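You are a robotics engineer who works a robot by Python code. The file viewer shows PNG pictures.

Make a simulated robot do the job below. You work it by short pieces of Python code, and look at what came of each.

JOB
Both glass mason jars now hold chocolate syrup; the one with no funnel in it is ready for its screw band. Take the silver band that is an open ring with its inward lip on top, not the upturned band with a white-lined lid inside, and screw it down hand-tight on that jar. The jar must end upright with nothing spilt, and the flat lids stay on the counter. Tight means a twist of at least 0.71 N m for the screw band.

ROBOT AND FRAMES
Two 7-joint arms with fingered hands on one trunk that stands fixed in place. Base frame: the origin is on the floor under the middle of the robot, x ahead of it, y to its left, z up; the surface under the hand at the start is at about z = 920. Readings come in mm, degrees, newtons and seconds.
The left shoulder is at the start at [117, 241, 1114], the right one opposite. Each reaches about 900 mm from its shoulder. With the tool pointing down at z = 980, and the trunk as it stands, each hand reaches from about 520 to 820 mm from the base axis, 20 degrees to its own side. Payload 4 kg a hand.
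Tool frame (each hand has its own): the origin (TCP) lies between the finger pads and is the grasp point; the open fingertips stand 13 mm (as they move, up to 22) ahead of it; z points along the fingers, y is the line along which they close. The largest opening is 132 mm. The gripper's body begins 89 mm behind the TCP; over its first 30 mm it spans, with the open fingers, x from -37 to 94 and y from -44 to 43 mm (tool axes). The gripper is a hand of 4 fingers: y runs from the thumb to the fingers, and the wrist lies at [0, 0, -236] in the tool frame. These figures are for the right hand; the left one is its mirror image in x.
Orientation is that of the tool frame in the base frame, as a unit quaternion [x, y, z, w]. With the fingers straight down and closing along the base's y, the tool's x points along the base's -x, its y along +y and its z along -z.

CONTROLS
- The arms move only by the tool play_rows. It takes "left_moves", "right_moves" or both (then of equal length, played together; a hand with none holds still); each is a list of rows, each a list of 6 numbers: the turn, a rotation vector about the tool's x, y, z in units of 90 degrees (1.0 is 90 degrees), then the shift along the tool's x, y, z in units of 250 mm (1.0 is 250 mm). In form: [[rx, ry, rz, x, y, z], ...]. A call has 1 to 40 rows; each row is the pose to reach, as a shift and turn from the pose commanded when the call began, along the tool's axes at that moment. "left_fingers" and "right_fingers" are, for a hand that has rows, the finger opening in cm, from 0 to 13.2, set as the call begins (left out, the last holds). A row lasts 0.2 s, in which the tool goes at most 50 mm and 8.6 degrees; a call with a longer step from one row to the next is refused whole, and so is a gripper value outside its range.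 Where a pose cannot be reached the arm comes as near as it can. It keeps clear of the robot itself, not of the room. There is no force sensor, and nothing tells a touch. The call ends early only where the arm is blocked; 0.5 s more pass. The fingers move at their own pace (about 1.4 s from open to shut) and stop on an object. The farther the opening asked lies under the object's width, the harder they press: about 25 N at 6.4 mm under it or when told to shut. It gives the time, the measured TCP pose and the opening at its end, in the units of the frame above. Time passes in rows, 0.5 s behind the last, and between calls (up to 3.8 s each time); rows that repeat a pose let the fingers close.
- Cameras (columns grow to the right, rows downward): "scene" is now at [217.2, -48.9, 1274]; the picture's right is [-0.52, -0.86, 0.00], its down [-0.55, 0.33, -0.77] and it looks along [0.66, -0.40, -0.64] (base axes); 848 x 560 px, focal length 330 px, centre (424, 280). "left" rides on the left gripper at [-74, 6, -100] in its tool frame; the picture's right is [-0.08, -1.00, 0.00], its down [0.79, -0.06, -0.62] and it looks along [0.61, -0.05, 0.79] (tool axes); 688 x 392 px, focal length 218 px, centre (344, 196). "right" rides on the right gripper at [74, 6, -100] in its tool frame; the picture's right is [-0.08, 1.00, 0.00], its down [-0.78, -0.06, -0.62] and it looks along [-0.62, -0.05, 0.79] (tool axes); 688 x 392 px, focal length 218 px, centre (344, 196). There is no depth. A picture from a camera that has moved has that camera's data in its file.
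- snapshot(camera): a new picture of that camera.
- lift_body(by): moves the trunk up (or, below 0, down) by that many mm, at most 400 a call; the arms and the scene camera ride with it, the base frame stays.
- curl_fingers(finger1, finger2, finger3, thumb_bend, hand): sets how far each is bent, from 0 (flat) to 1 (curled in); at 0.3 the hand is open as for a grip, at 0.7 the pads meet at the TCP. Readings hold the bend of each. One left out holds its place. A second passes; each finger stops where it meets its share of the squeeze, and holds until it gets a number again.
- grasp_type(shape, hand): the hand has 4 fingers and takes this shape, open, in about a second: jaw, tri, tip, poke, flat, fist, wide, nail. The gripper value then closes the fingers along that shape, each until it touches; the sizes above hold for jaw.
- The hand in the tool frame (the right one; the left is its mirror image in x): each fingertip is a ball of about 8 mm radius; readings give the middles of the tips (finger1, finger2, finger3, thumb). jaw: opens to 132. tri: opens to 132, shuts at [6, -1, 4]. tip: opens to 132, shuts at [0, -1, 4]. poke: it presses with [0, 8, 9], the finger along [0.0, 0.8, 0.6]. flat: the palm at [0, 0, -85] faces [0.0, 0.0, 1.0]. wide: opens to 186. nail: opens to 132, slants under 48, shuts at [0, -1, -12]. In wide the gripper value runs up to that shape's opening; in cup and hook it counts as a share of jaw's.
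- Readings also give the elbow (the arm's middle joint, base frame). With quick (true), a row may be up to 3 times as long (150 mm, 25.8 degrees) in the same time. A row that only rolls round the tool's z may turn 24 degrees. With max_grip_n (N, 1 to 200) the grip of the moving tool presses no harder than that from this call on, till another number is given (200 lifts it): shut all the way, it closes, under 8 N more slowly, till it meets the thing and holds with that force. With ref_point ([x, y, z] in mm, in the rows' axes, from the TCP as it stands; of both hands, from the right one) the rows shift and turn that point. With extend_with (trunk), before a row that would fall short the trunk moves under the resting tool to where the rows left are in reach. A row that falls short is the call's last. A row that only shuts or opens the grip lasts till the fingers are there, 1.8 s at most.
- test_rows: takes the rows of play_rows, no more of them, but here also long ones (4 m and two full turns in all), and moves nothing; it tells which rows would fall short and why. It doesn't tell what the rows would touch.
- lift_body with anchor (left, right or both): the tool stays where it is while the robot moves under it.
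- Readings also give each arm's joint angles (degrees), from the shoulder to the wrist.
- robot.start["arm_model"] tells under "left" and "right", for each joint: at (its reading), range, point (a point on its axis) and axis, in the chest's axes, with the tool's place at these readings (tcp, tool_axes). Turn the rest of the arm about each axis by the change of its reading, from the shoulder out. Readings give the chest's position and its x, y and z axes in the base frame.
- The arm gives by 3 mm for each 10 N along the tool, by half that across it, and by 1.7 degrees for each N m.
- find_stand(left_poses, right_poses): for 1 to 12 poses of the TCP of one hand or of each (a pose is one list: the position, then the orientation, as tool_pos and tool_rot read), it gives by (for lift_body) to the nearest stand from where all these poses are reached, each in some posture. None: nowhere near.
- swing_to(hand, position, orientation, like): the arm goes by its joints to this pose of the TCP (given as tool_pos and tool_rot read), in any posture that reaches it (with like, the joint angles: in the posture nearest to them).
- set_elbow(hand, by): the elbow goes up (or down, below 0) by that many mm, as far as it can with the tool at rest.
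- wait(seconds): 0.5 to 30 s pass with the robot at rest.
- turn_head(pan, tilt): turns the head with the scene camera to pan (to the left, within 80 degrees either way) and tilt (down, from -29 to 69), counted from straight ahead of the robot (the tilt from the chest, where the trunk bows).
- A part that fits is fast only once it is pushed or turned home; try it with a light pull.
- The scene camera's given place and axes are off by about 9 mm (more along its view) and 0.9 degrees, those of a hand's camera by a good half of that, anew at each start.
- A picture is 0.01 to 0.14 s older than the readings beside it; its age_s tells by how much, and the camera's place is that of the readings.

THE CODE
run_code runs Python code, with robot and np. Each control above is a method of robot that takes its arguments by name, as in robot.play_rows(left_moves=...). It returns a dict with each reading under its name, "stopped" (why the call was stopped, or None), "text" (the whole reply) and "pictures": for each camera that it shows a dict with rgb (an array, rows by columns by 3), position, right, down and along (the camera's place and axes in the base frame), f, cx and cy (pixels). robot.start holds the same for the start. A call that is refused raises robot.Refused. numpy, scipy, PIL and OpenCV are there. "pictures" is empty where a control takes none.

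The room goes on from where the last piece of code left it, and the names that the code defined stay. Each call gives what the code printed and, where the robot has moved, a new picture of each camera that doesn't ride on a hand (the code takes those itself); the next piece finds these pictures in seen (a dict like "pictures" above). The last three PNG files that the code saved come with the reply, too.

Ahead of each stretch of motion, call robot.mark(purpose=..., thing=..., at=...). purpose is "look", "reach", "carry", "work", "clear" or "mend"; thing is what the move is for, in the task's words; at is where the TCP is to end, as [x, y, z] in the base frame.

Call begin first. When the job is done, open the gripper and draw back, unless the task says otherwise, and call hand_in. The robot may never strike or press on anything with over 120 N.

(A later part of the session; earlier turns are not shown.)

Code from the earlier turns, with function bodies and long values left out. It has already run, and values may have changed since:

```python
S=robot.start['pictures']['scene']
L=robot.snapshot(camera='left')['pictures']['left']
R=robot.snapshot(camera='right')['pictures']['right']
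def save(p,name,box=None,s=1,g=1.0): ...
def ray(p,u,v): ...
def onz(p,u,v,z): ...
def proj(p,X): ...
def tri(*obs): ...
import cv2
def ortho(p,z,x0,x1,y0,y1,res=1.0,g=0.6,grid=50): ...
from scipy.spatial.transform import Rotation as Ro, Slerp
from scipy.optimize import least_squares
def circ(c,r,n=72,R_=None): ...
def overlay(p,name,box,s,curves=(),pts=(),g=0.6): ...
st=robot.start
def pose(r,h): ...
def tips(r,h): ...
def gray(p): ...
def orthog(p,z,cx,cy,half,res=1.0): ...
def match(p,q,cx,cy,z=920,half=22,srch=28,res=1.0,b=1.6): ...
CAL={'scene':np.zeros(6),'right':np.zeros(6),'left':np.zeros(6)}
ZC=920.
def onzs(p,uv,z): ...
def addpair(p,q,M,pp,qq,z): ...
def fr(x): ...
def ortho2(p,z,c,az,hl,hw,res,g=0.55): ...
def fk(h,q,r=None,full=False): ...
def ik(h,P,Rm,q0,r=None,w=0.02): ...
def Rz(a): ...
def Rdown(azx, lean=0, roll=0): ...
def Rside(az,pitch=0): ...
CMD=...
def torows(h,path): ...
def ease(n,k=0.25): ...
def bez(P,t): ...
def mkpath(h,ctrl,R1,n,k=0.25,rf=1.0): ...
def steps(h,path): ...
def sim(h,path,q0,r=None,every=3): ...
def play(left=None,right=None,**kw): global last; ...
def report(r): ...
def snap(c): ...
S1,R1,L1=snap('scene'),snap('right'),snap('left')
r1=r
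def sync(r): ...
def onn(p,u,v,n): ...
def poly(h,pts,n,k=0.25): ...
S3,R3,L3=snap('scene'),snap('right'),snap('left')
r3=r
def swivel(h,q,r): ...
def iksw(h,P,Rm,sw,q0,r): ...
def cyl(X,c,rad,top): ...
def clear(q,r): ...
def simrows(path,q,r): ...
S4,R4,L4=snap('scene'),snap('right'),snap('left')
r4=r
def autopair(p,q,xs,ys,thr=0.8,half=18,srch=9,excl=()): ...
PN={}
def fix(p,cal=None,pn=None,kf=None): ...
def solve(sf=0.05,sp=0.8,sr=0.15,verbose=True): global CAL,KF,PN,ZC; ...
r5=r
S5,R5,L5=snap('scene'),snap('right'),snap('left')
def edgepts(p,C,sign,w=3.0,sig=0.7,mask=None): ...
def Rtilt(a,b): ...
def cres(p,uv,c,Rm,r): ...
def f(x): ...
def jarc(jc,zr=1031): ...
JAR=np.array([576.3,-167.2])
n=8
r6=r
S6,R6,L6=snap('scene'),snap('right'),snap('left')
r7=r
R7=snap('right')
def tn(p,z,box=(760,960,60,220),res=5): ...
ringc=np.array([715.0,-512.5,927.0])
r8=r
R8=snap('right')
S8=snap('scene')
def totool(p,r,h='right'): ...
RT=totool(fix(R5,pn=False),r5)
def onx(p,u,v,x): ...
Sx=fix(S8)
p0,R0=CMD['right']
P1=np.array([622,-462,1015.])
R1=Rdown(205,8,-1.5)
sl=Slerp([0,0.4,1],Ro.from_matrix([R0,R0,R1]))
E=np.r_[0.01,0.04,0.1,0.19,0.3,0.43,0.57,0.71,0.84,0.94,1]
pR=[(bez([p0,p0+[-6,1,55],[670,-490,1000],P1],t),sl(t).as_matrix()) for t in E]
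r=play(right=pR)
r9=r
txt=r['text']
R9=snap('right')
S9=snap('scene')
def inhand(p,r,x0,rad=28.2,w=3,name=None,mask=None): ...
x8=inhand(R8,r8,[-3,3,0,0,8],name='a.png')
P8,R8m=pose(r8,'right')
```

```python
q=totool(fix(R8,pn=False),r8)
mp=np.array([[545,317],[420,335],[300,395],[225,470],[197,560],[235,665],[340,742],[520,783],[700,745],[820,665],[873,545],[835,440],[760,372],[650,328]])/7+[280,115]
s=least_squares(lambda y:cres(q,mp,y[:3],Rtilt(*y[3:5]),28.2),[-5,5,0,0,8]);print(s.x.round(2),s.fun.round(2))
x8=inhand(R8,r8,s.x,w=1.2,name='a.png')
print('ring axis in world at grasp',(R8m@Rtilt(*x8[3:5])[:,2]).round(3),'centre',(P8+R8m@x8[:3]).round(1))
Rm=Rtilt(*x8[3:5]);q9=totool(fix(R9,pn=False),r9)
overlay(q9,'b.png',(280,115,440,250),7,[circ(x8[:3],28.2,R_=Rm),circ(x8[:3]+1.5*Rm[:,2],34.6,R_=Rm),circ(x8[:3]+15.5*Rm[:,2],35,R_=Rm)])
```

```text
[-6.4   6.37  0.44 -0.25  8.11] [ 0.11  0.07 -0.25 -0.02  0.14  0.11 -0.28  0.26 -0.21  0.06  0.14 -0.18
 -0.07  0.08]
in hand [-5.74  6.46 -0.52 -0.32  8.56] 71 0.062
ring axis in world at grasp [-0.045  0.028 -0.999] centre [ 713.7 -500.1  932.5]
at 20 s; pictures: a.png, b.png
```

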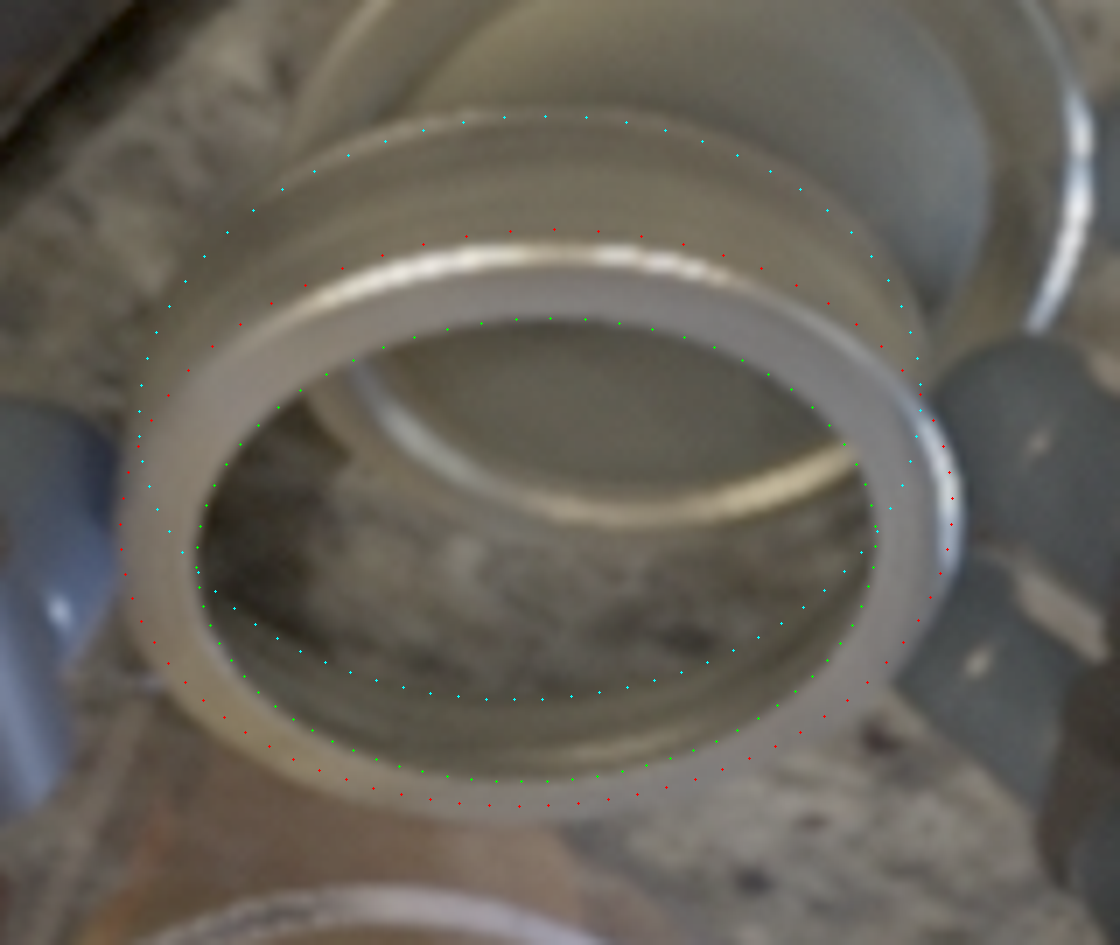

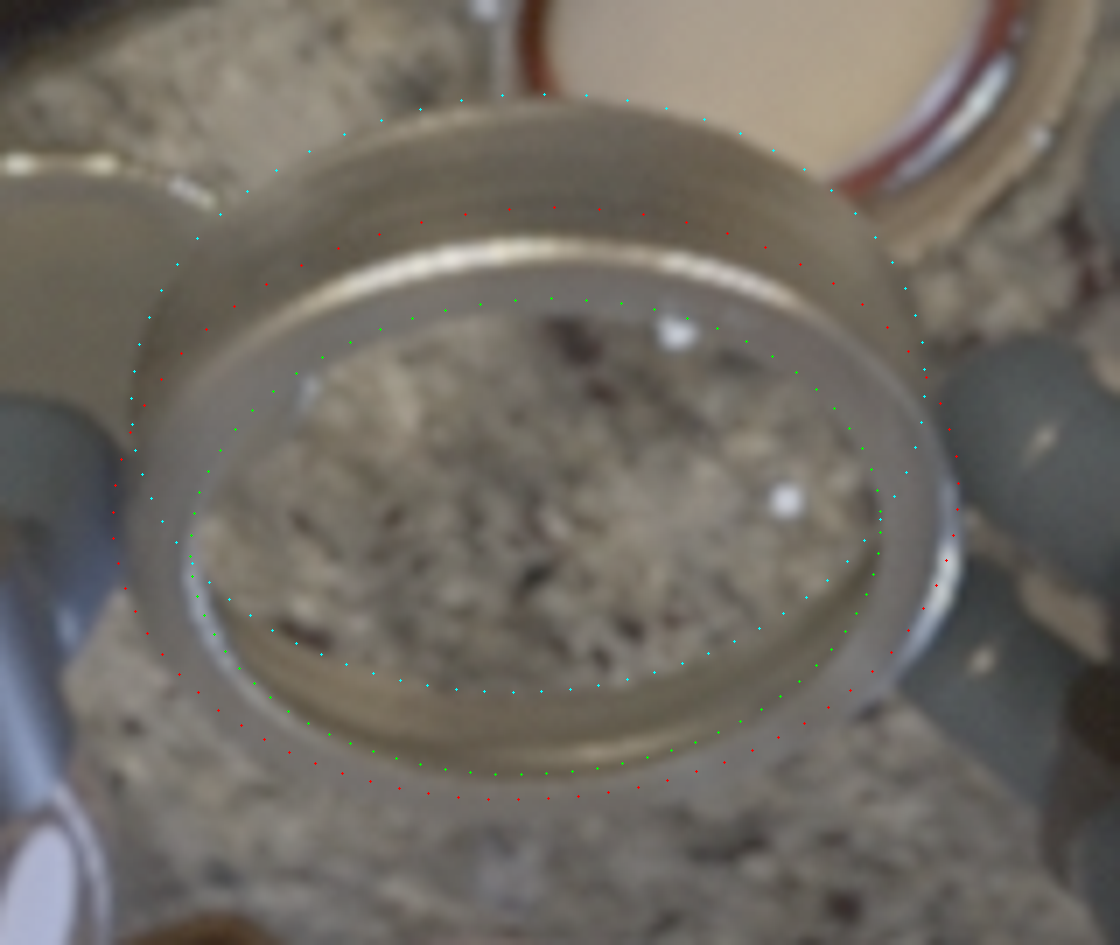

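```python
def mount(prs,h):
    ps=[];rs=[]
    for p,r in prs:
        P,Rm=pose(r,h);A=np.c_[p['right'],p['down'],p['along']];ps.append(Rm.T@(p['position']-P));rs.append(Rm.T@A)
    ps=np.array(ps);Rr_=Ro.from_matrix(np.array(rs));m=Rr_.mean();print(h,ps.mean(0).round(2),ps.std(0).round(2),np.degrees((m.inv()*Rr_).as_rotvec()).std(0).round(2));print(ps.round(1).tolist())
    return ps.mean(0),m.as_matrix()
MT={'right':mount([(R,st),(R1,r1),(R3,r3),(R4,r4),(R5,r5),(R6,r6),(R7,r7),(R8,r8),(R9,r9)],'right'),'left':mount([(L,st),(L1,r1),(L3,r3),(L4,r4),(L5,r5),(L6,r6)],'left')}
MT['right']=(np.array([74.,6,-100]),MT['right'][1]);MT['left']=(np.array([-74.,6,-100]),MT['left'][1])
def tcam(p):
    h=p['cam'];c=CAL[h];pos,A=MT[h];B=A@Ro.from_rotvec(np.radians(c[3:])).as_matrix()
    q={k:p[k] for k in('rgb','f','cx','cy','cam')};q.update(position=pos+A@c[:3],right=B[:,0],down=B[:,1],along=B[:,2]);return q
def wcam(p,P,Rm):
    q=tcam(p);q.update(position=P+Rm@q['position'],right=Rm@q['right'],down=Rm@q['down'],along=Rm@q['along']);return q
def ringc(x,rad=28.2):
    Rm=Rtilt(*x[3:5]);return [circ(x[:3],rad,R_=Rm),circ(x[:3]+2*Rm[:,2],34.8,R_=Rm),circ(x[:3]+15.5*Rm[:,2],35.7,R_=Rm)]
def inhand(p,x0,rad=28.2,w=1.2,name=None,mask=None,sign=1):
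    q=tcam(p);x=np.array(x0,float)
    for it in range(3):
        uv=edgepts(q,circ(x[:3],rad,R_=Rtilt(*x[3:5])),sign,w=w,mask=mask).reshape(-1,2)
        s=least_squares(lambda y:cres(q,uv,y[:3],Rtilt(*y[3:5]),rad),x,loss='cauchy',f_scale=0.15);x=s.x
    print('in hand',x.round(2),len(uv),np.median(abs(s.fun)).round(3))
    if name: overlay(q,name,(280,115,440,250),7,ringc(x,rad))
    return x
q=tcam(R8);s=least_squares(lambda y:cres(q,mp,y[:3],Rtilt(*y[3:5]),28.2),[-5,5,0,0,8])
XH=inhand(R8,s.x);overlay(tcam(R9),'a.png',(280,115,440,250),7,ringc(XH))
def toolfor(c,az,XH):
    # tool pose that holds the ring level with its top centre at c, tool x toward azimuth az
    Rm=Rdown(az)@Rtilt(*XH[3:5]).T;return np.array(c,float)-Rm@XH[:3],Rm
AZ0=292
P2,R2=toolfor([*JAR,1064],AZ0,XH);print(P2,R2.round(3))
p0,R0=CMD['right'];sl=Slerp([0,1],Ro.from_matrix([R0,R2]));n=15
pR=[(bez([p0,[540,-400,1050],[500,-290,1100],[555,-190,1095],P2],t),sl(t).as_matrix()) for t in ease(n,0.2)]
print(steps('right',pR));qe=simrows(pR,np.array(r9['right_joint angles']),r9)
print(robot.test_rows(right_moves=torows('right',pR))['text'])
```

```text
Traceback (most recent call last):
  File "code36", line 8, in <module>
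    MT={'right':mount([(R,st),(R1,r1),(R3,r3),(R4,r4),(R5,r5),(R6,r6),(R7,r7),(R8,r8),(R9,r9)],'right'),'left':mount([(L,st),(L1,r1),(L3,r3),(L4,r4),(L5,r5),(L6,r6)],'left')}
                ~~~~~^^^^^^^^^^^^^^^^^^^^^^^^^^^^^^^^^^^^^^^^^^^^^^^^^^^^^^^^^^^^^^^^^^^^^^^^^^^^^^^^^^
  File "code36", line 5, in mount
    P,Rm=pose(r,h);A=np.c_[p['right'],p['down'],p['along']];ps.append(Rm.T@(p['position']-P));rs.append(Rm.T@A)
                           ~^^^^^^^^^
IndexError: only integers, slices (`:`), ellipsis (`...`), numpy.newaxis (`None`) and integer or boolean arrays are valid indices
at 20 s; pictures: none, as the robot has not moved
```

```python
MT={'right':mount([(R,st),(R3,r3),(R4,r4),(R5,r5),(R6,r6),(R7,r7),(R8,r8),(R9,r9)],'right'),'left':mount([(L,st),(L1,r1),(L3,r3),(L4,r4),(L5,r5),(L6,r6)],'left')}
MT['right']=(np.array([74.,6,-100]),MT['right'][1]);MT['left']=(np.array([-74.,6,-100]),MT['left'][1])
def tcam(p):
    h=p['cam'];c=CAL[h];pos,A=MT[h];B=A@Ro.from_rotvec(np.radians(c[3:])).as_matrix()
    q={k:p[k] for k in('rgb','f','cx','cy','cam')};q.update(position=pos+A@c[:3],right=B[:,0],down=B[:,1],along=B[:,2]);return q
def wcam(p,P,Rm):
    q=tcam(p);q.update(position=P+Rm@q['position'],right=Rm@q['right'],down=Rm@q['down'],along=Rm@q['along']);return q
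def ringcs(x,rad=28.2):
    Rm=Rtilt(*x[3:5]);return [circ(x[:3],rad,R_=Rm),circ(x[:3]+2*Rm[:,2],34.8,R_=Rm),circ(x[:3]+15.5*Rm[:,2],35.7,R_=Rm)]
def inhand(p,x0,rad=28.2,w=1.2,name=None,mask=None,sign=1):
    q=tcam(p);x=np.array(x0,float)
    for it in range(3):
        uv=edgepts(q,circ(x[:3],rad,R_=Rtilt(*x[3:5])),sign,w=w,mask=mask).reshape(-1,2)
        s=least_squares(lambda y:cres(q,uv,y[:3],Rtilt(*y[3:5]),rad),x,loss='cauchy',f_scale=0.15);x=s.x
    print('in hand',x.round(2),len(uv),np.median(abs(s.fun)).round(3))
    if name: overlay(q,name,(280,115,440,250),7,ringcs(x,rad))
    return x
q=tcam(R8);s=least_squares(lambda y:cres(q,mp,y[:3],Rtilt(*y[3:5]),28.2),[-5,5,0,0,8])
XH=inhand(R8,s.x);overlay(tcam(R9),'a.png',(280,115,440,250),7,ringcs(XH))
def toolfor(c,az,XH):
    Rm=Rdown(az)@Rtilt(*XH[3:5]).T;return np.array(c,float)-Rm@XH[:3],Rm
AZ0=292
Pj,Rj=toolfor([*JAR,1064],AZ0,XH);print(Pj,Rj.round(3))
p0,R0=CMD['right'];sl=Slerp([0,1],Ro.from_matrix([R0,Rj]));n=15
pR=[(bez([p0,[540,-400,1050],[500,-290,1100],[555,-190,1095],Pj],t),sl(t).as_matrix()) for t in ease(n,0.2)]
print(steps('right',pR));qe=simrows(pR,np.array(r9['right_joint angles']),r9)
print(robot.test_rows(right_moves=torows('right',pR))['text'])
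```

```text
right [ 73.78   6.64 -98.76] [0.9  0.47 0.81] [0.05 0.08 0.13]
[[73.3, 6.7, -99.4], [73.0, 7.1, -97.7], [74.4, 7.2, -97.7], [73.5, 6.5, -99.0], [74.4, 5.7, -99.5], [72.6, 6.2, -98.0], [75.5, 7.1, -99.9], [73.4, 6.6, -98.9]]
left [-74.9    5.67 -98.92] [1.1  1.53 1.4 ] [0.12 0.06 0.06]
[[-76.6, 3.6, -100.3], [-76.1, 6.6, -96.9], [-74.8, 6.4, -100.8], [-73.7, 3.5, -99.5], [-74.3, 6.5, -97.7], [-73.9, 7.4, -98.3]]
in hand [-7.15  5.66 -0.54 -0.47  8.63] 71 0.062
[ 584.17172652 -171.56141596 1062.44443309] [[ 0.371 -0.927 -0.049]
 [-0.916 -0.374  0.142]
 [-0.15  -0.008 -0.989]]
(np.float64(35.0904528381933), np.float64(7.207661641489053))
   [ 617. -458. 1017.] w [ 590. -478. 1251.] el [ 280. -462. 1325.] {'cab': 33, 'pot': 89, 'fun': 50, 'hold': 86} [ 162.   41.   10.   80.  -37.  -66. -117.] 41
   [ 604. -447. 1023.] w [ 578. -468. 1257.] el [ 268. -465. 1331.] {'cab': 31, 'pot': 87, 'fun': 51, 'hold': 101} [ 165.   42.   10.   83.  -38.  -66. -119.] 43
   [ 585. -426. 1034.] w [ 561. -451. 1268.] el [ 251. -468. 1339.] {'cab': 30, 'pot': 89, 'fun': 58, 'hold': 118} [ 170.   42.   10.   89.  -39.  -67. -121.] 45
   [ 566. -399. 1046.] w [ 544. -426. 1280.] el [ 236. -498. 1314.] {'cab': 33, 'pot': 96, 'fun': 72, 'hold': 139} [ 170.   50.   22.   94.  -50.  -74. -117.] 58
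   [ 552. -371. 1057.] w [ 533. -400. 1291.] el [ 232. -504. 1309.] {'cab': 30, 'pot': 103, 'fun': 82, 'hold': 161} [ 170.   52.   28.   98.  -52.  -77. -118.] 63
   [ 542. -341. 1067.] w [ 526. -372. 1301.] el [ 234. -498. 1315.] {'cab': 34, 'pot': 116, 'fun': 55, 'hold': 184} [ 170.   51.   31.  101.  -50.  -77. -121.] 63
   [ 537. -311. 1075.] w [ 525. -344. 1309.] el [ 242. -489. 1323.] {'cab': 44, 'pot': 133, 'fun': 31, 'hold': 207} [ 169.   49.   34.  102.  -48.  -78. -124.] 62
   [ 537. -281. 1081.] w [ 528. -316. 1315.] el [ 253. -476. 1329.] {'cab': 56, 'pot': 152, 'fun': 15, 'hold': 230} [ 167.   46.   38.  102.  -47.  -77. -128.] 61
   [ 541. -253. 1084.] w [ 535. -289. 1318.] el [ 269. -462. 1334.] {'cab': 68, 'pot': 172, 'fun': 12, 'hold': 254} [ 164.   43.   41.  101.  -45.  -77. -133.] 59
   [ 548. -228. 1084.] w [ 546. -264. 1318.] el [ 286. -446. 1337.] {'cab': 78, 'pot': 191, 'fun': 20, 'hold': 261} [ 161.   40.   44.   99.  -44.  -77. -138.] 58
   [ 557. -206. 1082.] w [ 559. -242. 1315.] el [ 304. -431. 1336.] {'cab': 85, 'pot': 209, 'fun': 35, 'hold': 257} [ 158.   37.   47.   96.  -43.  -78. -144.] 57
   [ 568. -188. 1076.] w [ 574. -224. 1310.] el [ 321. -416. 1332.] {'cab': 90, 'pot': 224, 'fun': 53, 'hold': 253} [ 154.   34.   49.   93.  -43.  -78. -151.] 56
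   [ 577. -177. 1069.] w [ 586. -212. 1303.] el [ 335. -406. 1327.] {'cab': 92, 'pot': 233, 'fun': 67, 'hold': 249} [ 152.   32.   51.   91.  -44.  -78. -156.] 56
   [ 582. -173. 1065.] w [ 593. -207. 1298.] el [ 342. -401. 1323.] {'cab': 93, 'pot': 236, 'fun': 73, 'hold': 247} [ 150.   32.   52.   90.  -44.  -79. -160.] 57
   [ 584. -172. 1062.] w [ 596. -205. 1296.] el [ 345. -400. 1321.] {'cab': 94, 'pot': 238, 'fun': 71, 'hold': 246} [ 150.   31.   52.   89.  -44.  -79. -161.] 57
every row is in reach
right fingertips at the last pose, as now bent (base frame): [[542.0, -212.0, 1054.0], [542.0, -187.0, 1055.0], [535.0, -166.0, 1059.0], [619.0, -156.0, 1057.0]]
at 20 s; pictures: scene, a.png
```

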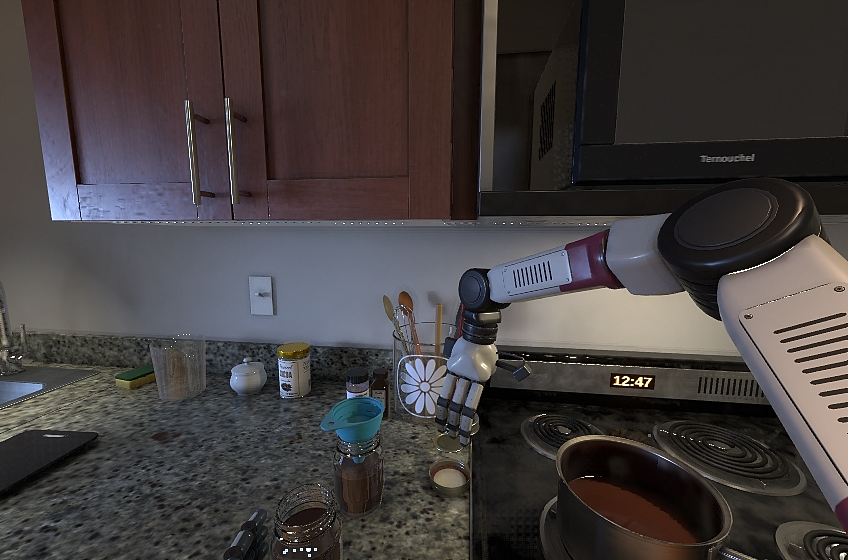

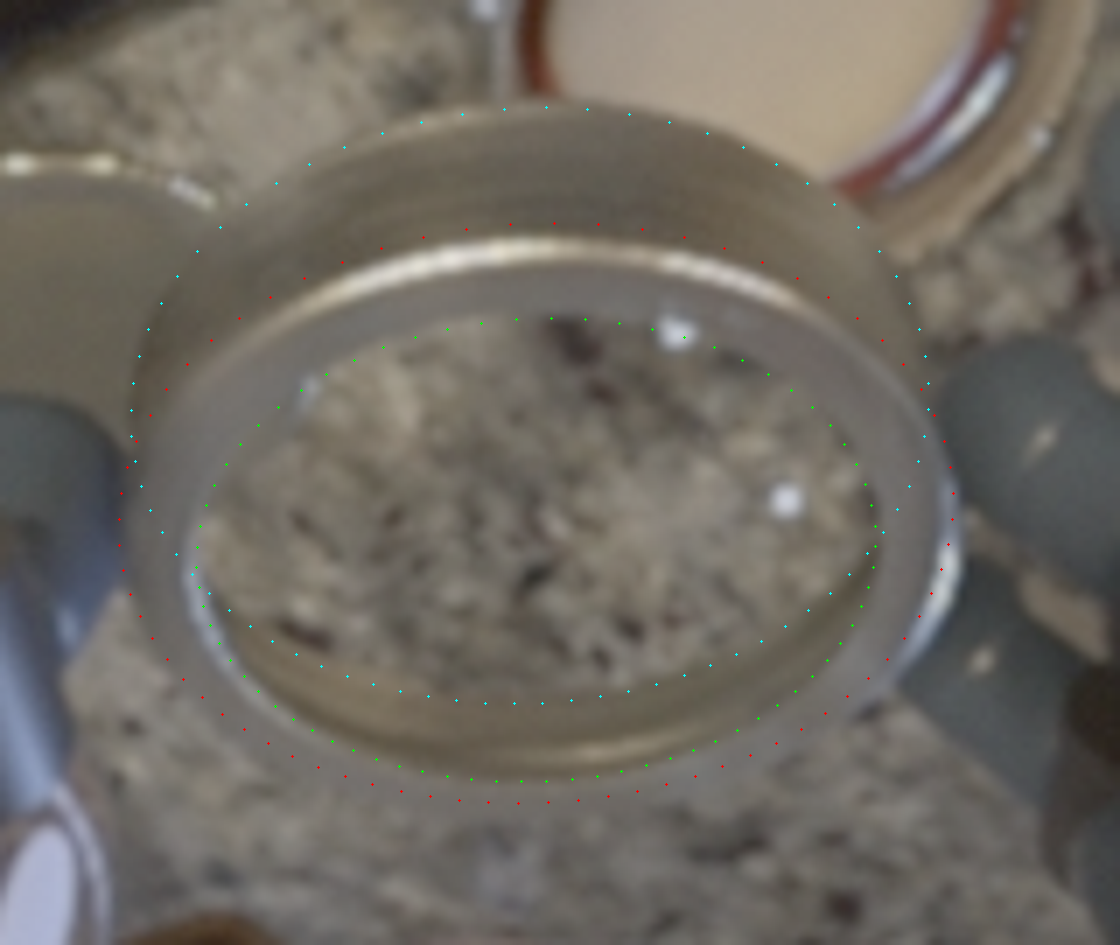

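```python
robot.mark(purpose='carry',thing='silver screw band',at=Pj.round(1).tolist())
r=play([CMD['left']]*len(pR),pR,left_fingers=0,max_grip_n=200);r10=r;txt=r['text'];print(txt[txt.find('right_elbow'):])
if r['stopped'] or 'out of reach' in txt: sync(r)
R10,L10,S10=snap('right'),snap('left'),snap('scene')
save(R10,'a.png',None,2,0.7);save(L10,'b.png',None,2,0.7)
```

```text
t 23.1 stopped None
left [ 577.1 -167.5  965. ] dpos [ 0.8 -0.3  1. ] drot [ 0.18 -0.18 -0.2 ] open 69.2 q [99.4, 18.6, 68.2, 111.8, -34.6, 45.0, 28.3] elbow [445.8, 324.7, 1076.4]
   tips [[-23.4, 41.9, 5.1], [0.4, 42.2, 4.9], [22.8, 41.5, 5.7], [-0.2, -45.8, 2.8]] [0.49, 0.49, 0.5, 0.49]
right [ 583.8 -171.2 1064.3] dpos [-0.4  0.4  1.9] drot [0.08 0.21 0.09] open 79.4 q [141.5, 35.1, 64.3, 88.6, -52.4, -84.9, -156.1] elbow [358.9, -418.2, 1289.5]
   tips [[22.9, 54.2, 5.2], [-0.6, 45.1, 7.4], [-22.6, 42.9, 6.9], [-0.7, -37.7, 5.5]] [0.42, 0.47, 0.49, 0.56]
right_elbow: [358.9, -418.2, 1289.5]
left joints allow a turn about the tool's z of: [150.0, -280.0]
right joints allow a turn about the tool's z of: [360.0, -20.0]
trunk travel left (down, up): [-134.0, 218.0]
chest position: [94.2, -1.4, 1125.0]
chest axes: [[0.9688, 0.0, -0.2478], [0.0, 1.0, 0.0001], [0.2478, -0.0001, 0.9688]]
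head pan, tilt: [-38.1, 8.1]
at 23 s; pictures: scene, a.png, b.png
```

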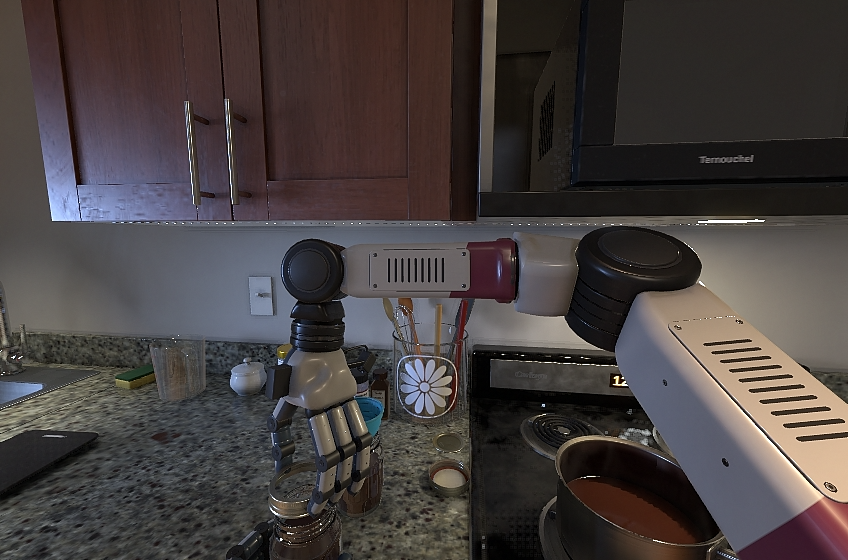

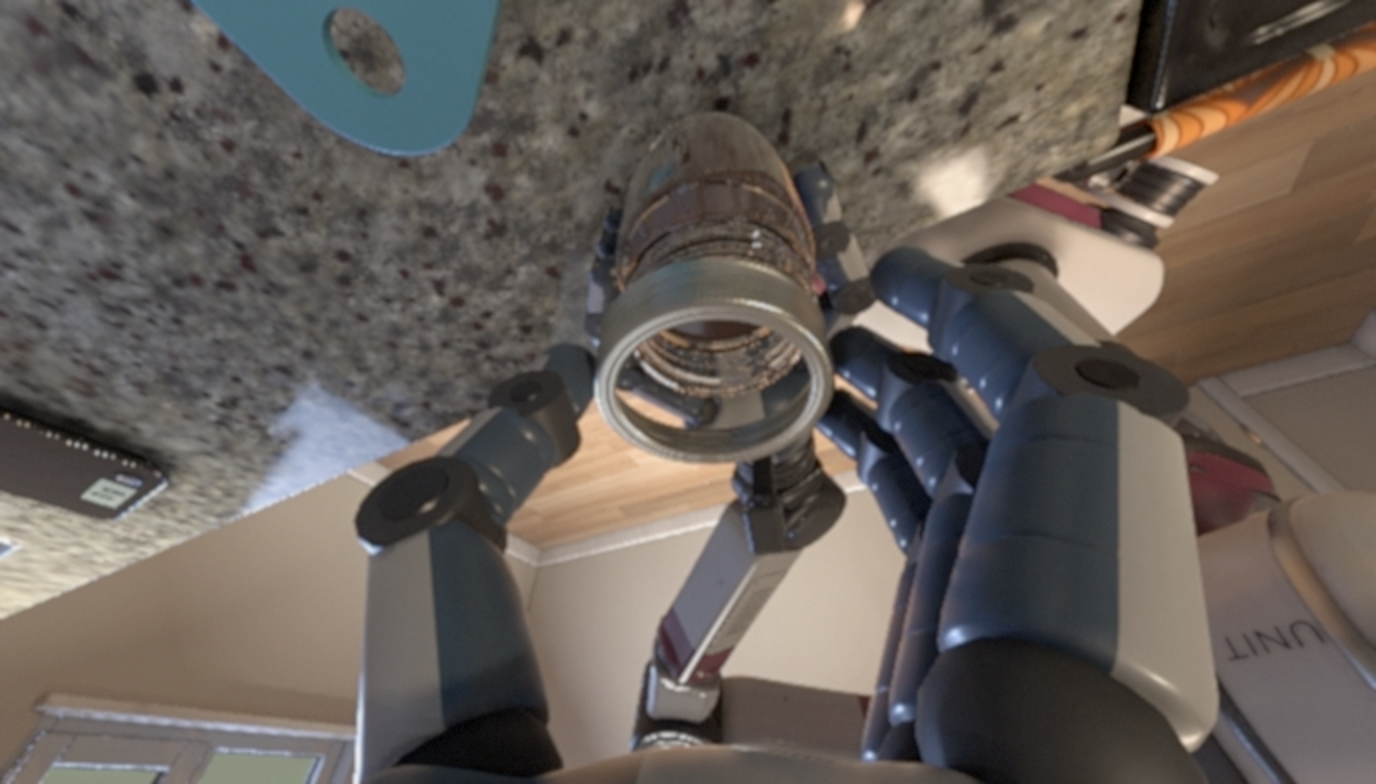

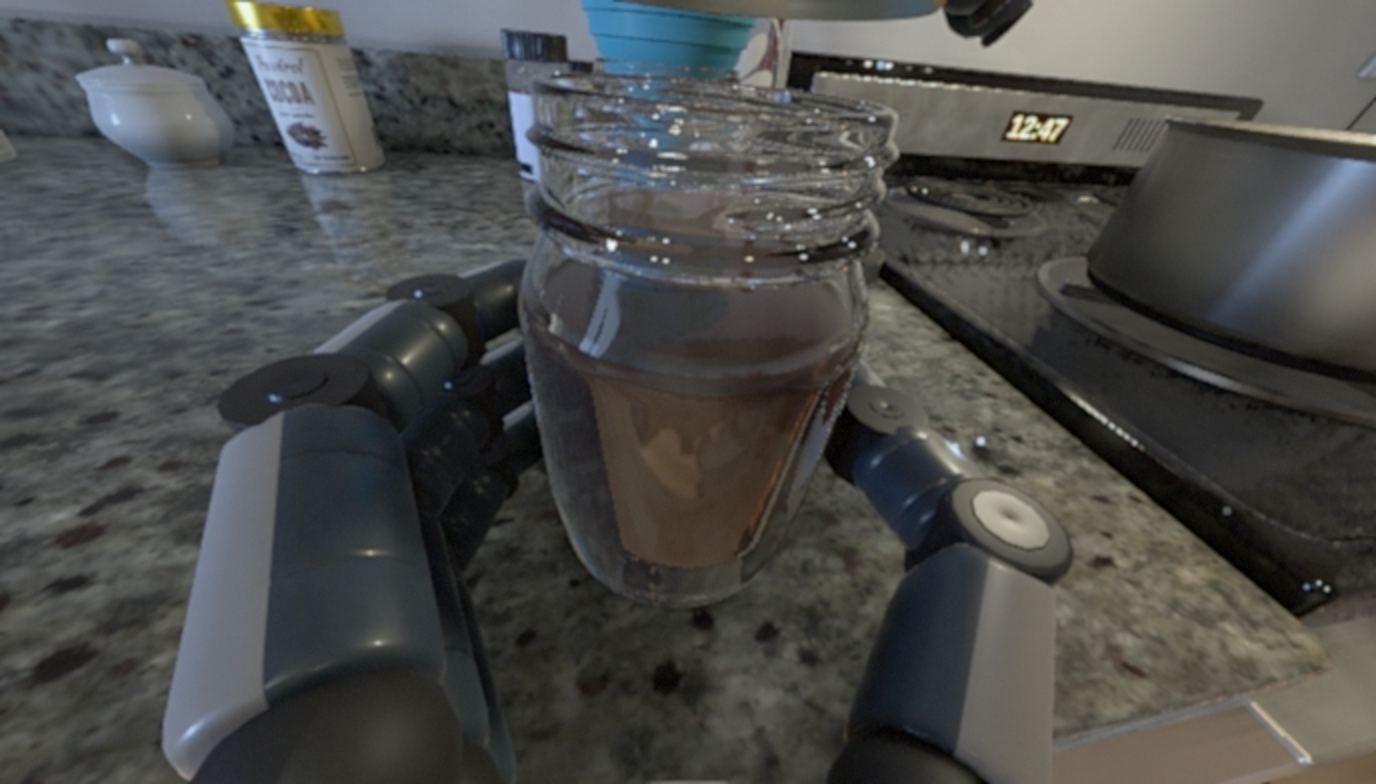

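```python
for h,sx in(('right',74.),('left',-74.)): MT[h]=(np.array([sx,6.1,-99.4]),MT[h][1])
def best(p,r,h):
    # average of the reading, the picture's own pose and the command (hand is free)
    P,Rm=pose(r,h);pos,A=MT[h];Rc=np.c_[p['right'],p['down'],p['along']]@A.T;Rc=Ro.from_matrix(Rc).as_matrix()
    Ra=Ro.from_matrix([Rm,Rc]).mean().as_matrix();Pc=p['position']-Ra@pos
    print(h,'reading',P,'picture',Pc.round(1),'cmd',CMD[h][0].round(1))
    return (P+Pc)/2,Ra
Pr,Rrr=best(R10,r10,'right');Pl,Rl=best(L10,r10,'left')
XH=inhand(R10,XH,w=1.0,sign=1)
Rw=wcam(R10,Pr,Rrr);Lw=wcam(L10,Pl,Rl);Sw=fix(S10)
rc=Pr+Rrr@XH[:3];ax=Rrr@Rtilt(*XH[3:5]);print('ring top',rc.round(1),'axis',ax[:,2].round(3))
def jcs(j,zr=1032.3): return [circ([*j,zr],31.5),circ([*j,zr-21],33.5),circ([*j,990],39.5),circ([*j,ZC+8],39)]
rcs=[circ(rc+15.5*ax[:,2],35.5,R_=ax),circ(rc,28.2,R_=ax)]
overlay(Rw,'a.png',(285,45,435,245),6,jcs(JAR)+rcs)
overlay(Lw,'b.png',(230,0,510,310),4,jcs(JAR)+rcs)
overlay(Sw,'c.png',(255,450,365,560),9,jcs(JAR)+rcs)
```

```text
right reading [ 583.8 -171.2 1064.3] picture [ 584.6 -170.9 1062.2] cmd [ 584.2 -171.6 1062.4]
left reading [ 577.1 -167.5  965. ] picture [ 578.1 -167.5  965.1] cmd [ 576.3 -167.2  964. ]
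in hand [-6.14  5.65 -1.21 -0.8   8.35] 59 0.094
ring top [ 576.7 -167.7 1065.4] axis [-0.011  0.005 -1.   ]
at 23 s; pictures: a.png, b.png, c.png
```

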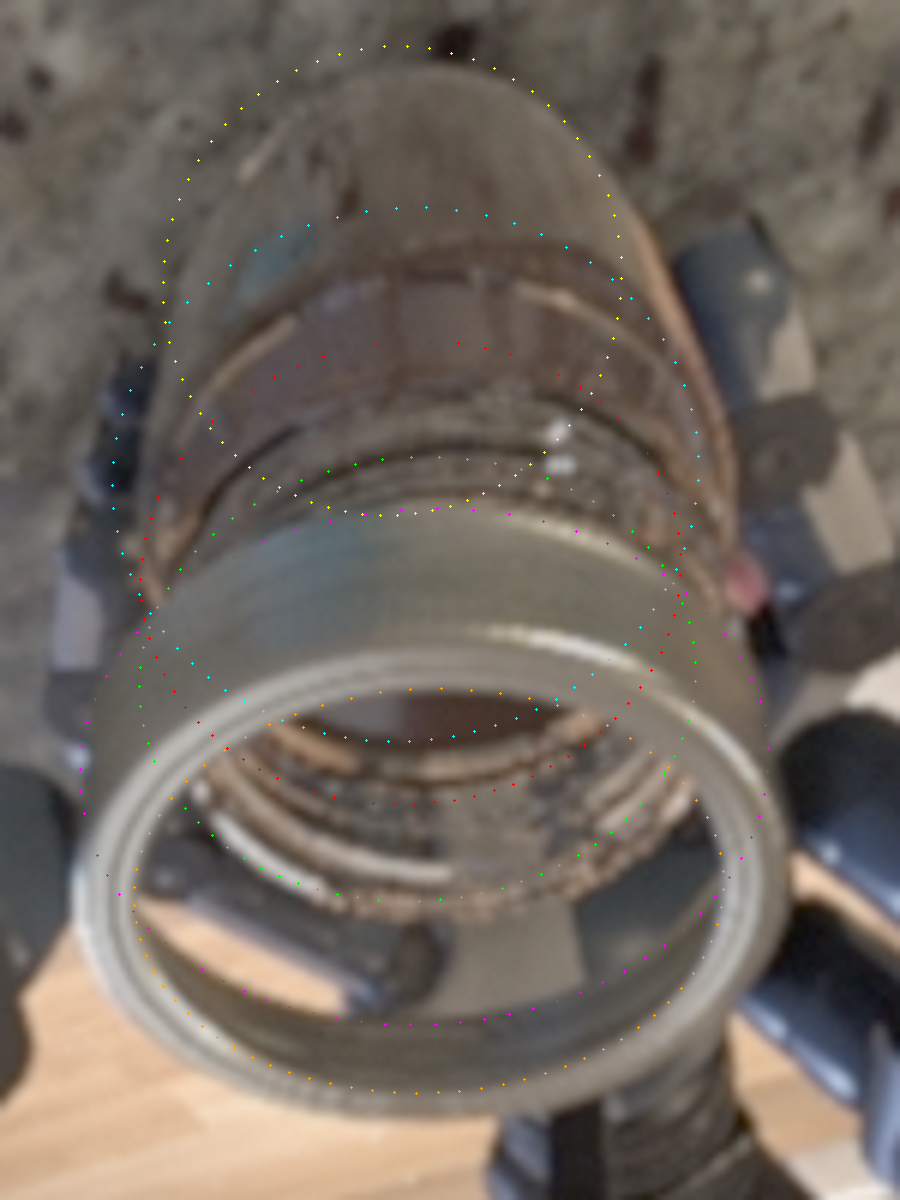

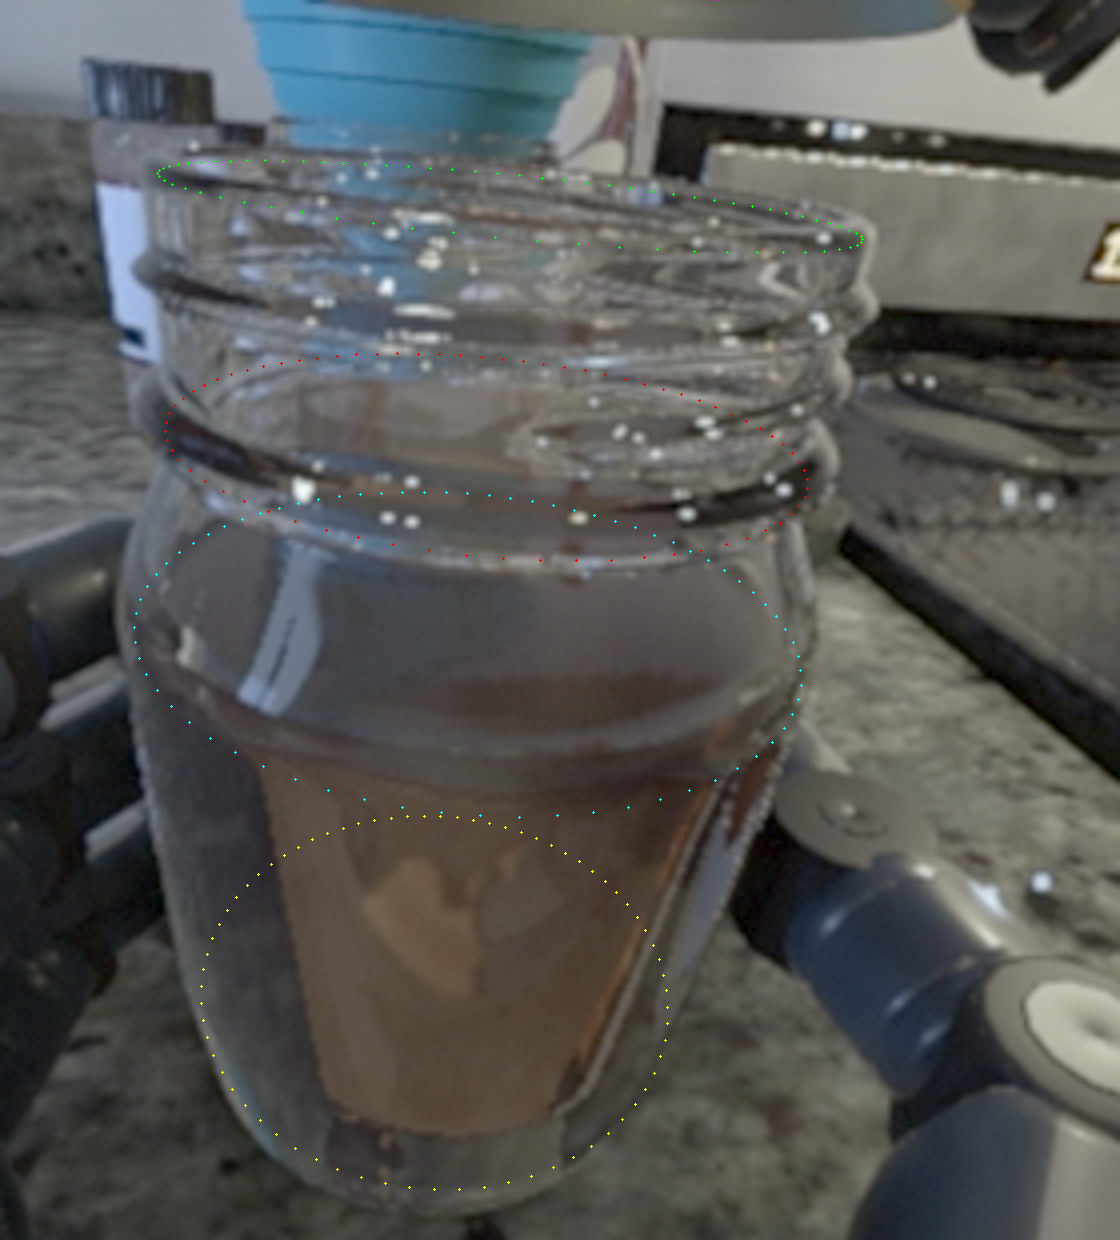

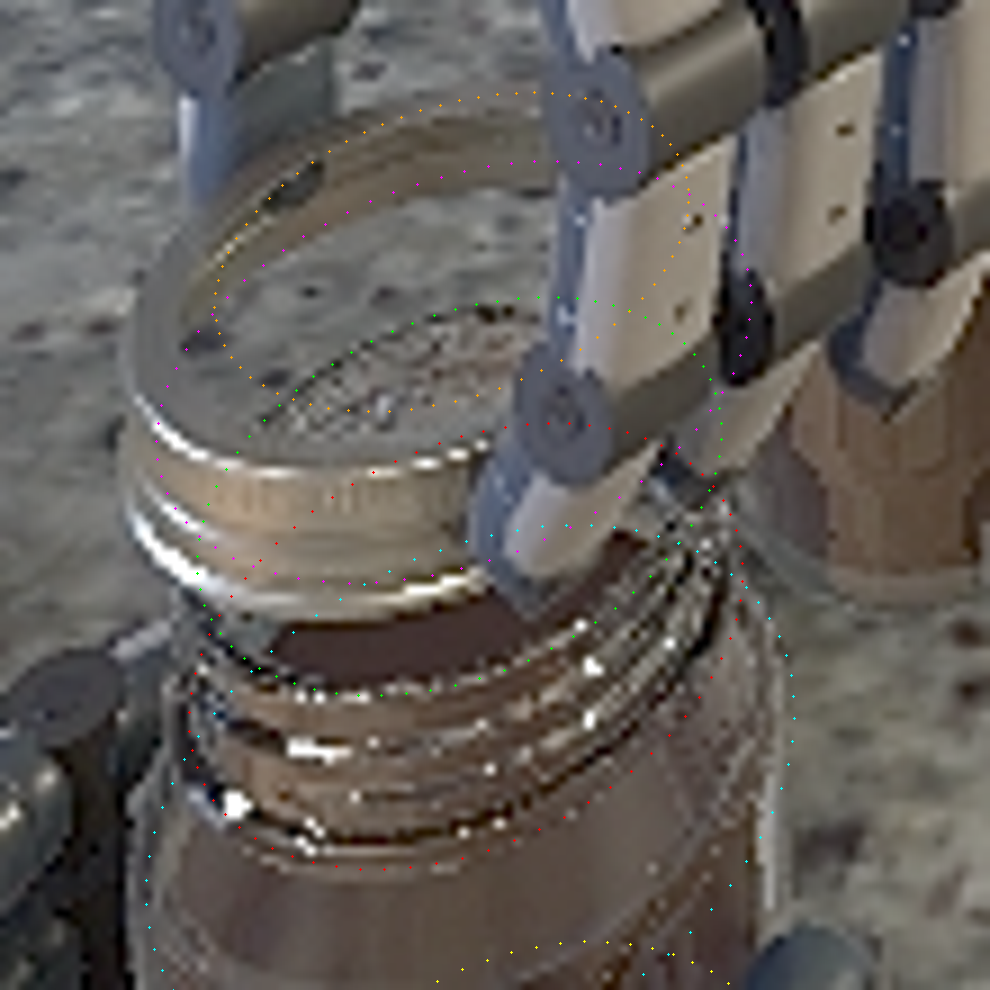

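```python
rr=robot.snapshot(camera='right');R11=rr['pictures']['right'];R11['cam']='right';r11=rr
print(rr['text'][:900])
L11,S11=snap('left'),snap('scene')
for a,b,box in((R10,R11,(0,0,280,150)),(L10,L11,(0,80,688,390)),(S10,S11,(0,300,260,520))):
    A=gray(a)[box[1]:box[3],box[0]:box[2]];B=gray(b)[box[1]:box[3],box[0]:box[2]]
    print(a['cam'],np.round(cv2.phaseCorrelate(A.astype(np.float64),B.astype(np.float64))[0],2),a['position'],b['position'],a['age_s'],b['age_s'])
EXJ=[(575,-166,55),(675,-280,60)]
autopair(S,R11,range(470,800,12),range(-330,60,12),excl=EXJ,half=14,thr=0.8,srch=12)
autopair(L5,R11,range(470,800,12),range(-330,60,12),excl=EXJ,half=14,thr=0.8,srch=12)
autopair(L3,R11,range(470,800,12),range(-330,60,12),excl=EXJ,half=14,thr=0.8,srch=12)
autopair(L11,R11,range(470,800,12),range(-330,60,12),excl=EXJ,half=12,thr=0.75,srch=12)
autopair(L11,L5,range(470,800,12),range(-330,100,12),excl=EXJ,half=12,thr=0.75,srch=12)
autopair(S,L11,range(470,800,12),range(-330,100,12),excl=EXJ,half=12,thr=0.75,srch=12)
autopair(S5,S11,range(470,1000,25),range(-450,300,25),excl=EXJ,half=18,thr=0.85,srch=12)
autopair(S11,R11,range(470,800,12),range(-330,60,12),excl=EXJ,half=14,thr=0.8,srch=12)
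```

```text
taken
right [-0.01  0.02] [ 611.6 -255.3 1149. ] [ 611.6 -255.3 1149. ] 0.026 0.026
left [0. 0.] [ 526.1  -82.6 1039.1] [ 526.1  -82.6 1039.1] 0.048 0.048
scene [-0.   0.5] [ 214.1  -64.9 1336.9] [ 214.1  -64.9 1336.9] 0.04 0.04
scene right 188 shift [-1.78 -3.29]
left right 73 shift [-1.45 -3.14]
left right 17 shift [-1.01 -3.09]
left right 35 shift [-1.97 -4.58]
left left 27 shift [-1.54 -1.77]
scene left 47 shift [0.71 1.88]
scene scene 153 shift [0.35 0.1 ]
scene right 62 shift [-2.15 -3.11]
at 23 s; pictures: none, as the robot has not moved
```

```python
import time;t0=time.time()
solve(sp=1.0,sr=0.2,verbose=True);print(time.time()-t0)
for nm,p in(('R11',R11),('L11',L11),('S11',S11)): print(nm,PN[id(p)].round(2),(fix(p)['position']-fix(p,pn=False)['position']).round(1))
Rw,Lw,Sw=fix(R11),fix(L11),fix(S11)
XH=inhand(R11,XH,w=1.0)
q=tcam(R11);A=np.c_[Rw['right'],Rw['down'],Rw['along']]@np.c_[q['right'],q['down'],q['along']].T;Pt=Rw['position']-A@q['position']
print('tool by vision',Pt.round(1),np.degrees(Ro.from_matrix(A@CMD['right'][1].T).as_rotvec()).round(2))
rc=Pt+A@XH[:3];ax=A@Rtilt(*XH[3:5]);print('ring top',rc.round(1),'axis',ax[:,2].round(3))
rcs=[circ(rc+15.5*ax[:,2],35.5,R_=ax),circ(rc,28.2,R_=ax)]
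overlay(Rw,'a.png',(285,45,435,245),6,jcs(JAR)+rcs)
overlay(Lw,'b.png',(230,0,510,310),4,jcs(JAR)+rcs)
overlay(Sw,'c.png',(255,450,365,560),9,jcs(JAR)+rcs)
```

```text
{'scene': [-2.16, -1.74, 8.09, 0.51, -0.96, -0.24], 'right': [-0.8, 0.64, -0.18, -0.14, -0.33, 0.29], 'left': [1.35, -0.48, 0.33, -0.11, 0.09, -0.07]} ZC 914.9 +- 0.7 kf [ 0.01 -0.    0.01] cost 395.5
sd [1.13 0.86 0.95 0.1  0.14 0.11 0.69 0.6  0.75 0.1  0.14 0.12 0.58 0.56
 0.61 0.1  0.1  0.11]
scene [-0.3  -0.29  0.19  0.02 -0.02 -0.04]
right [-0.64 -0.49  0.67  0.05 -0.1  -0.02]
left [-0.47  0.21  0.19 -0.39 -0.22 -0.1 ]
right [-1.02  0.28  0.2  -0.05 -0.12  0.02]
right [-0.48  0.29  0.13 -0.02 -0.12  0.01]
left [-0.11  0.23  1.24  0.03  0.01  0.09]
left [-0.59  0.37  0.03 -0.    0.    0.  ]
left [-0.55 -1.14 -0.77  0.16 -0.08  0.02]
scene [-0.38 -0.14  0.21 -0.03 -0.   -0.02]
right [-0.33 -0.03 -1.08 -0.   -0.11 -0.05]
scene [ 0.92  0.13 -0.74  0.05 -0.01  0.05]
scene [ 0.04  0.06  0.17  0.   -0.04 -0.  ]
right [ 0.7   0.05  1.05 -0.16  0.37  0.21]
left [ 0.83 -0.58 -0.21  0.16  0.2   0.05]
left [ 1.75 -0.65 -0.14  0.    0.03 -0.03]
right [-0.82  1.61  1.15  0.02 -0.18 -0.  ]
left [ 0.97 -0.53 -0.23  0.04  0.18  0.03]
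scene [-0.22  0.19  0.19 -0.    0.01 -0.  ]
scene right 64 [ 0.04 -0.05] [0.18 0.15]
scene left 30 [-0.06 -0.  ] [0.15 0.2 ]
scene right 18 [-0.02 -0.05] [0.1  0.16]
right right 16 [ 0.08 -0.07] [0.12 0.23]
right right 19 [-0.    0.04] [0.06 0.1 ]
scene right 57 [0.   0.02] [0.1  0.11]
scene left 32 [0.02 0.01] [0.07 0.11]
scene left 24 [-0.    0.01] [0.06 0.12]
scene left 5 [0.01 0.01] [0.18 0.08]
left left 4 [-0.    0.01] [0.09 0.25]
right left 31 [ 0.   -0.01] [0.08 0.09]
scene scene 63 [ 0.04 -0.02] [0.09 0.08]
scene right 20 [0.01 0.05] [0.16 0.2 ]
right right 27 [0.14 0.02] [0.2  0.14]
scene right 30 [-0.08  0.01] [0.19 0.13]
scene scene 103 [ 0.02 -0.12] [0.14 0.19]
scene right 33 [ 0.   -0.08] [0.24 0.13]
scene scene 102 [ 0. -0.] [0.1  0.11]
right right 60 [ 0.08 -0.02] [0.34 0.32]
right right 51 [-0.1   0.06] [0.27 0.26]
scene right 40 [-0.01 -0.05] [0.3  0.32]
left left 40 [0.08 0.09] [0.31 0.43]
scene left 14 [-0.03 -0.12] [0.29 0.23]
scene left 72 [0.   0.07] [0.13 0.19]
scene right 188 [0.01 0.06] [0.18 0.16]
left right 73 [-0.04  0.02] [0.18 0.14]
left right 17 [0.02 0.02] [0.11 0.08]
left right 35 [-0.01 -0.08] [0.2  0.24]
left left 27 [-0.03  0.03] [0.17 0.28]
scene left 47 [-0.   -0.02] [0.15 0.13]
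scene scene 153 [ 0.   -0.01] [0.09 0.09]
scene right 62 [ 0.01 -0.01] [0.11 0.11]
[[1.9, -1.1], [2.7, -1.4], [3.0, -1.0], [1.7, -1.8], [0.2, 0.4], [-2.1, 2.8], [2.4, -0.4], [2.5, -1.6], [2.7, -1.4], [-4.3, 1.6], [-1.1, 4.2], [0.5, 0.8], [-0.8, -0.0], [-4.3, 1.9]]
9.463704824447632
R11 [-0.82  1.61  1.15  0.02 -0.18 -0.  ] [0.2 2.1 0.4]
L11 [ 0.97 -0.53 -0.23  0.04  0.18  0.03] [-0.7 -0.6  0.6]
S11 [-0.22  0.19  0.19 -0.    0.01 -0.  ] [ 0.3  0.1 -0.2]
in hand [-6.73  5.38 -0.64 -1.13  8.16] 64 0.104
tool by vision [ 585.2 -168.6 1062.6] [ 0.21  0.16 -0.17]
ring top [ 577.7 -164.5 1064.3] axis [-0.016  0.007 -1.   ]
at 23 s; pictures: a.png, b.png, c.png
```

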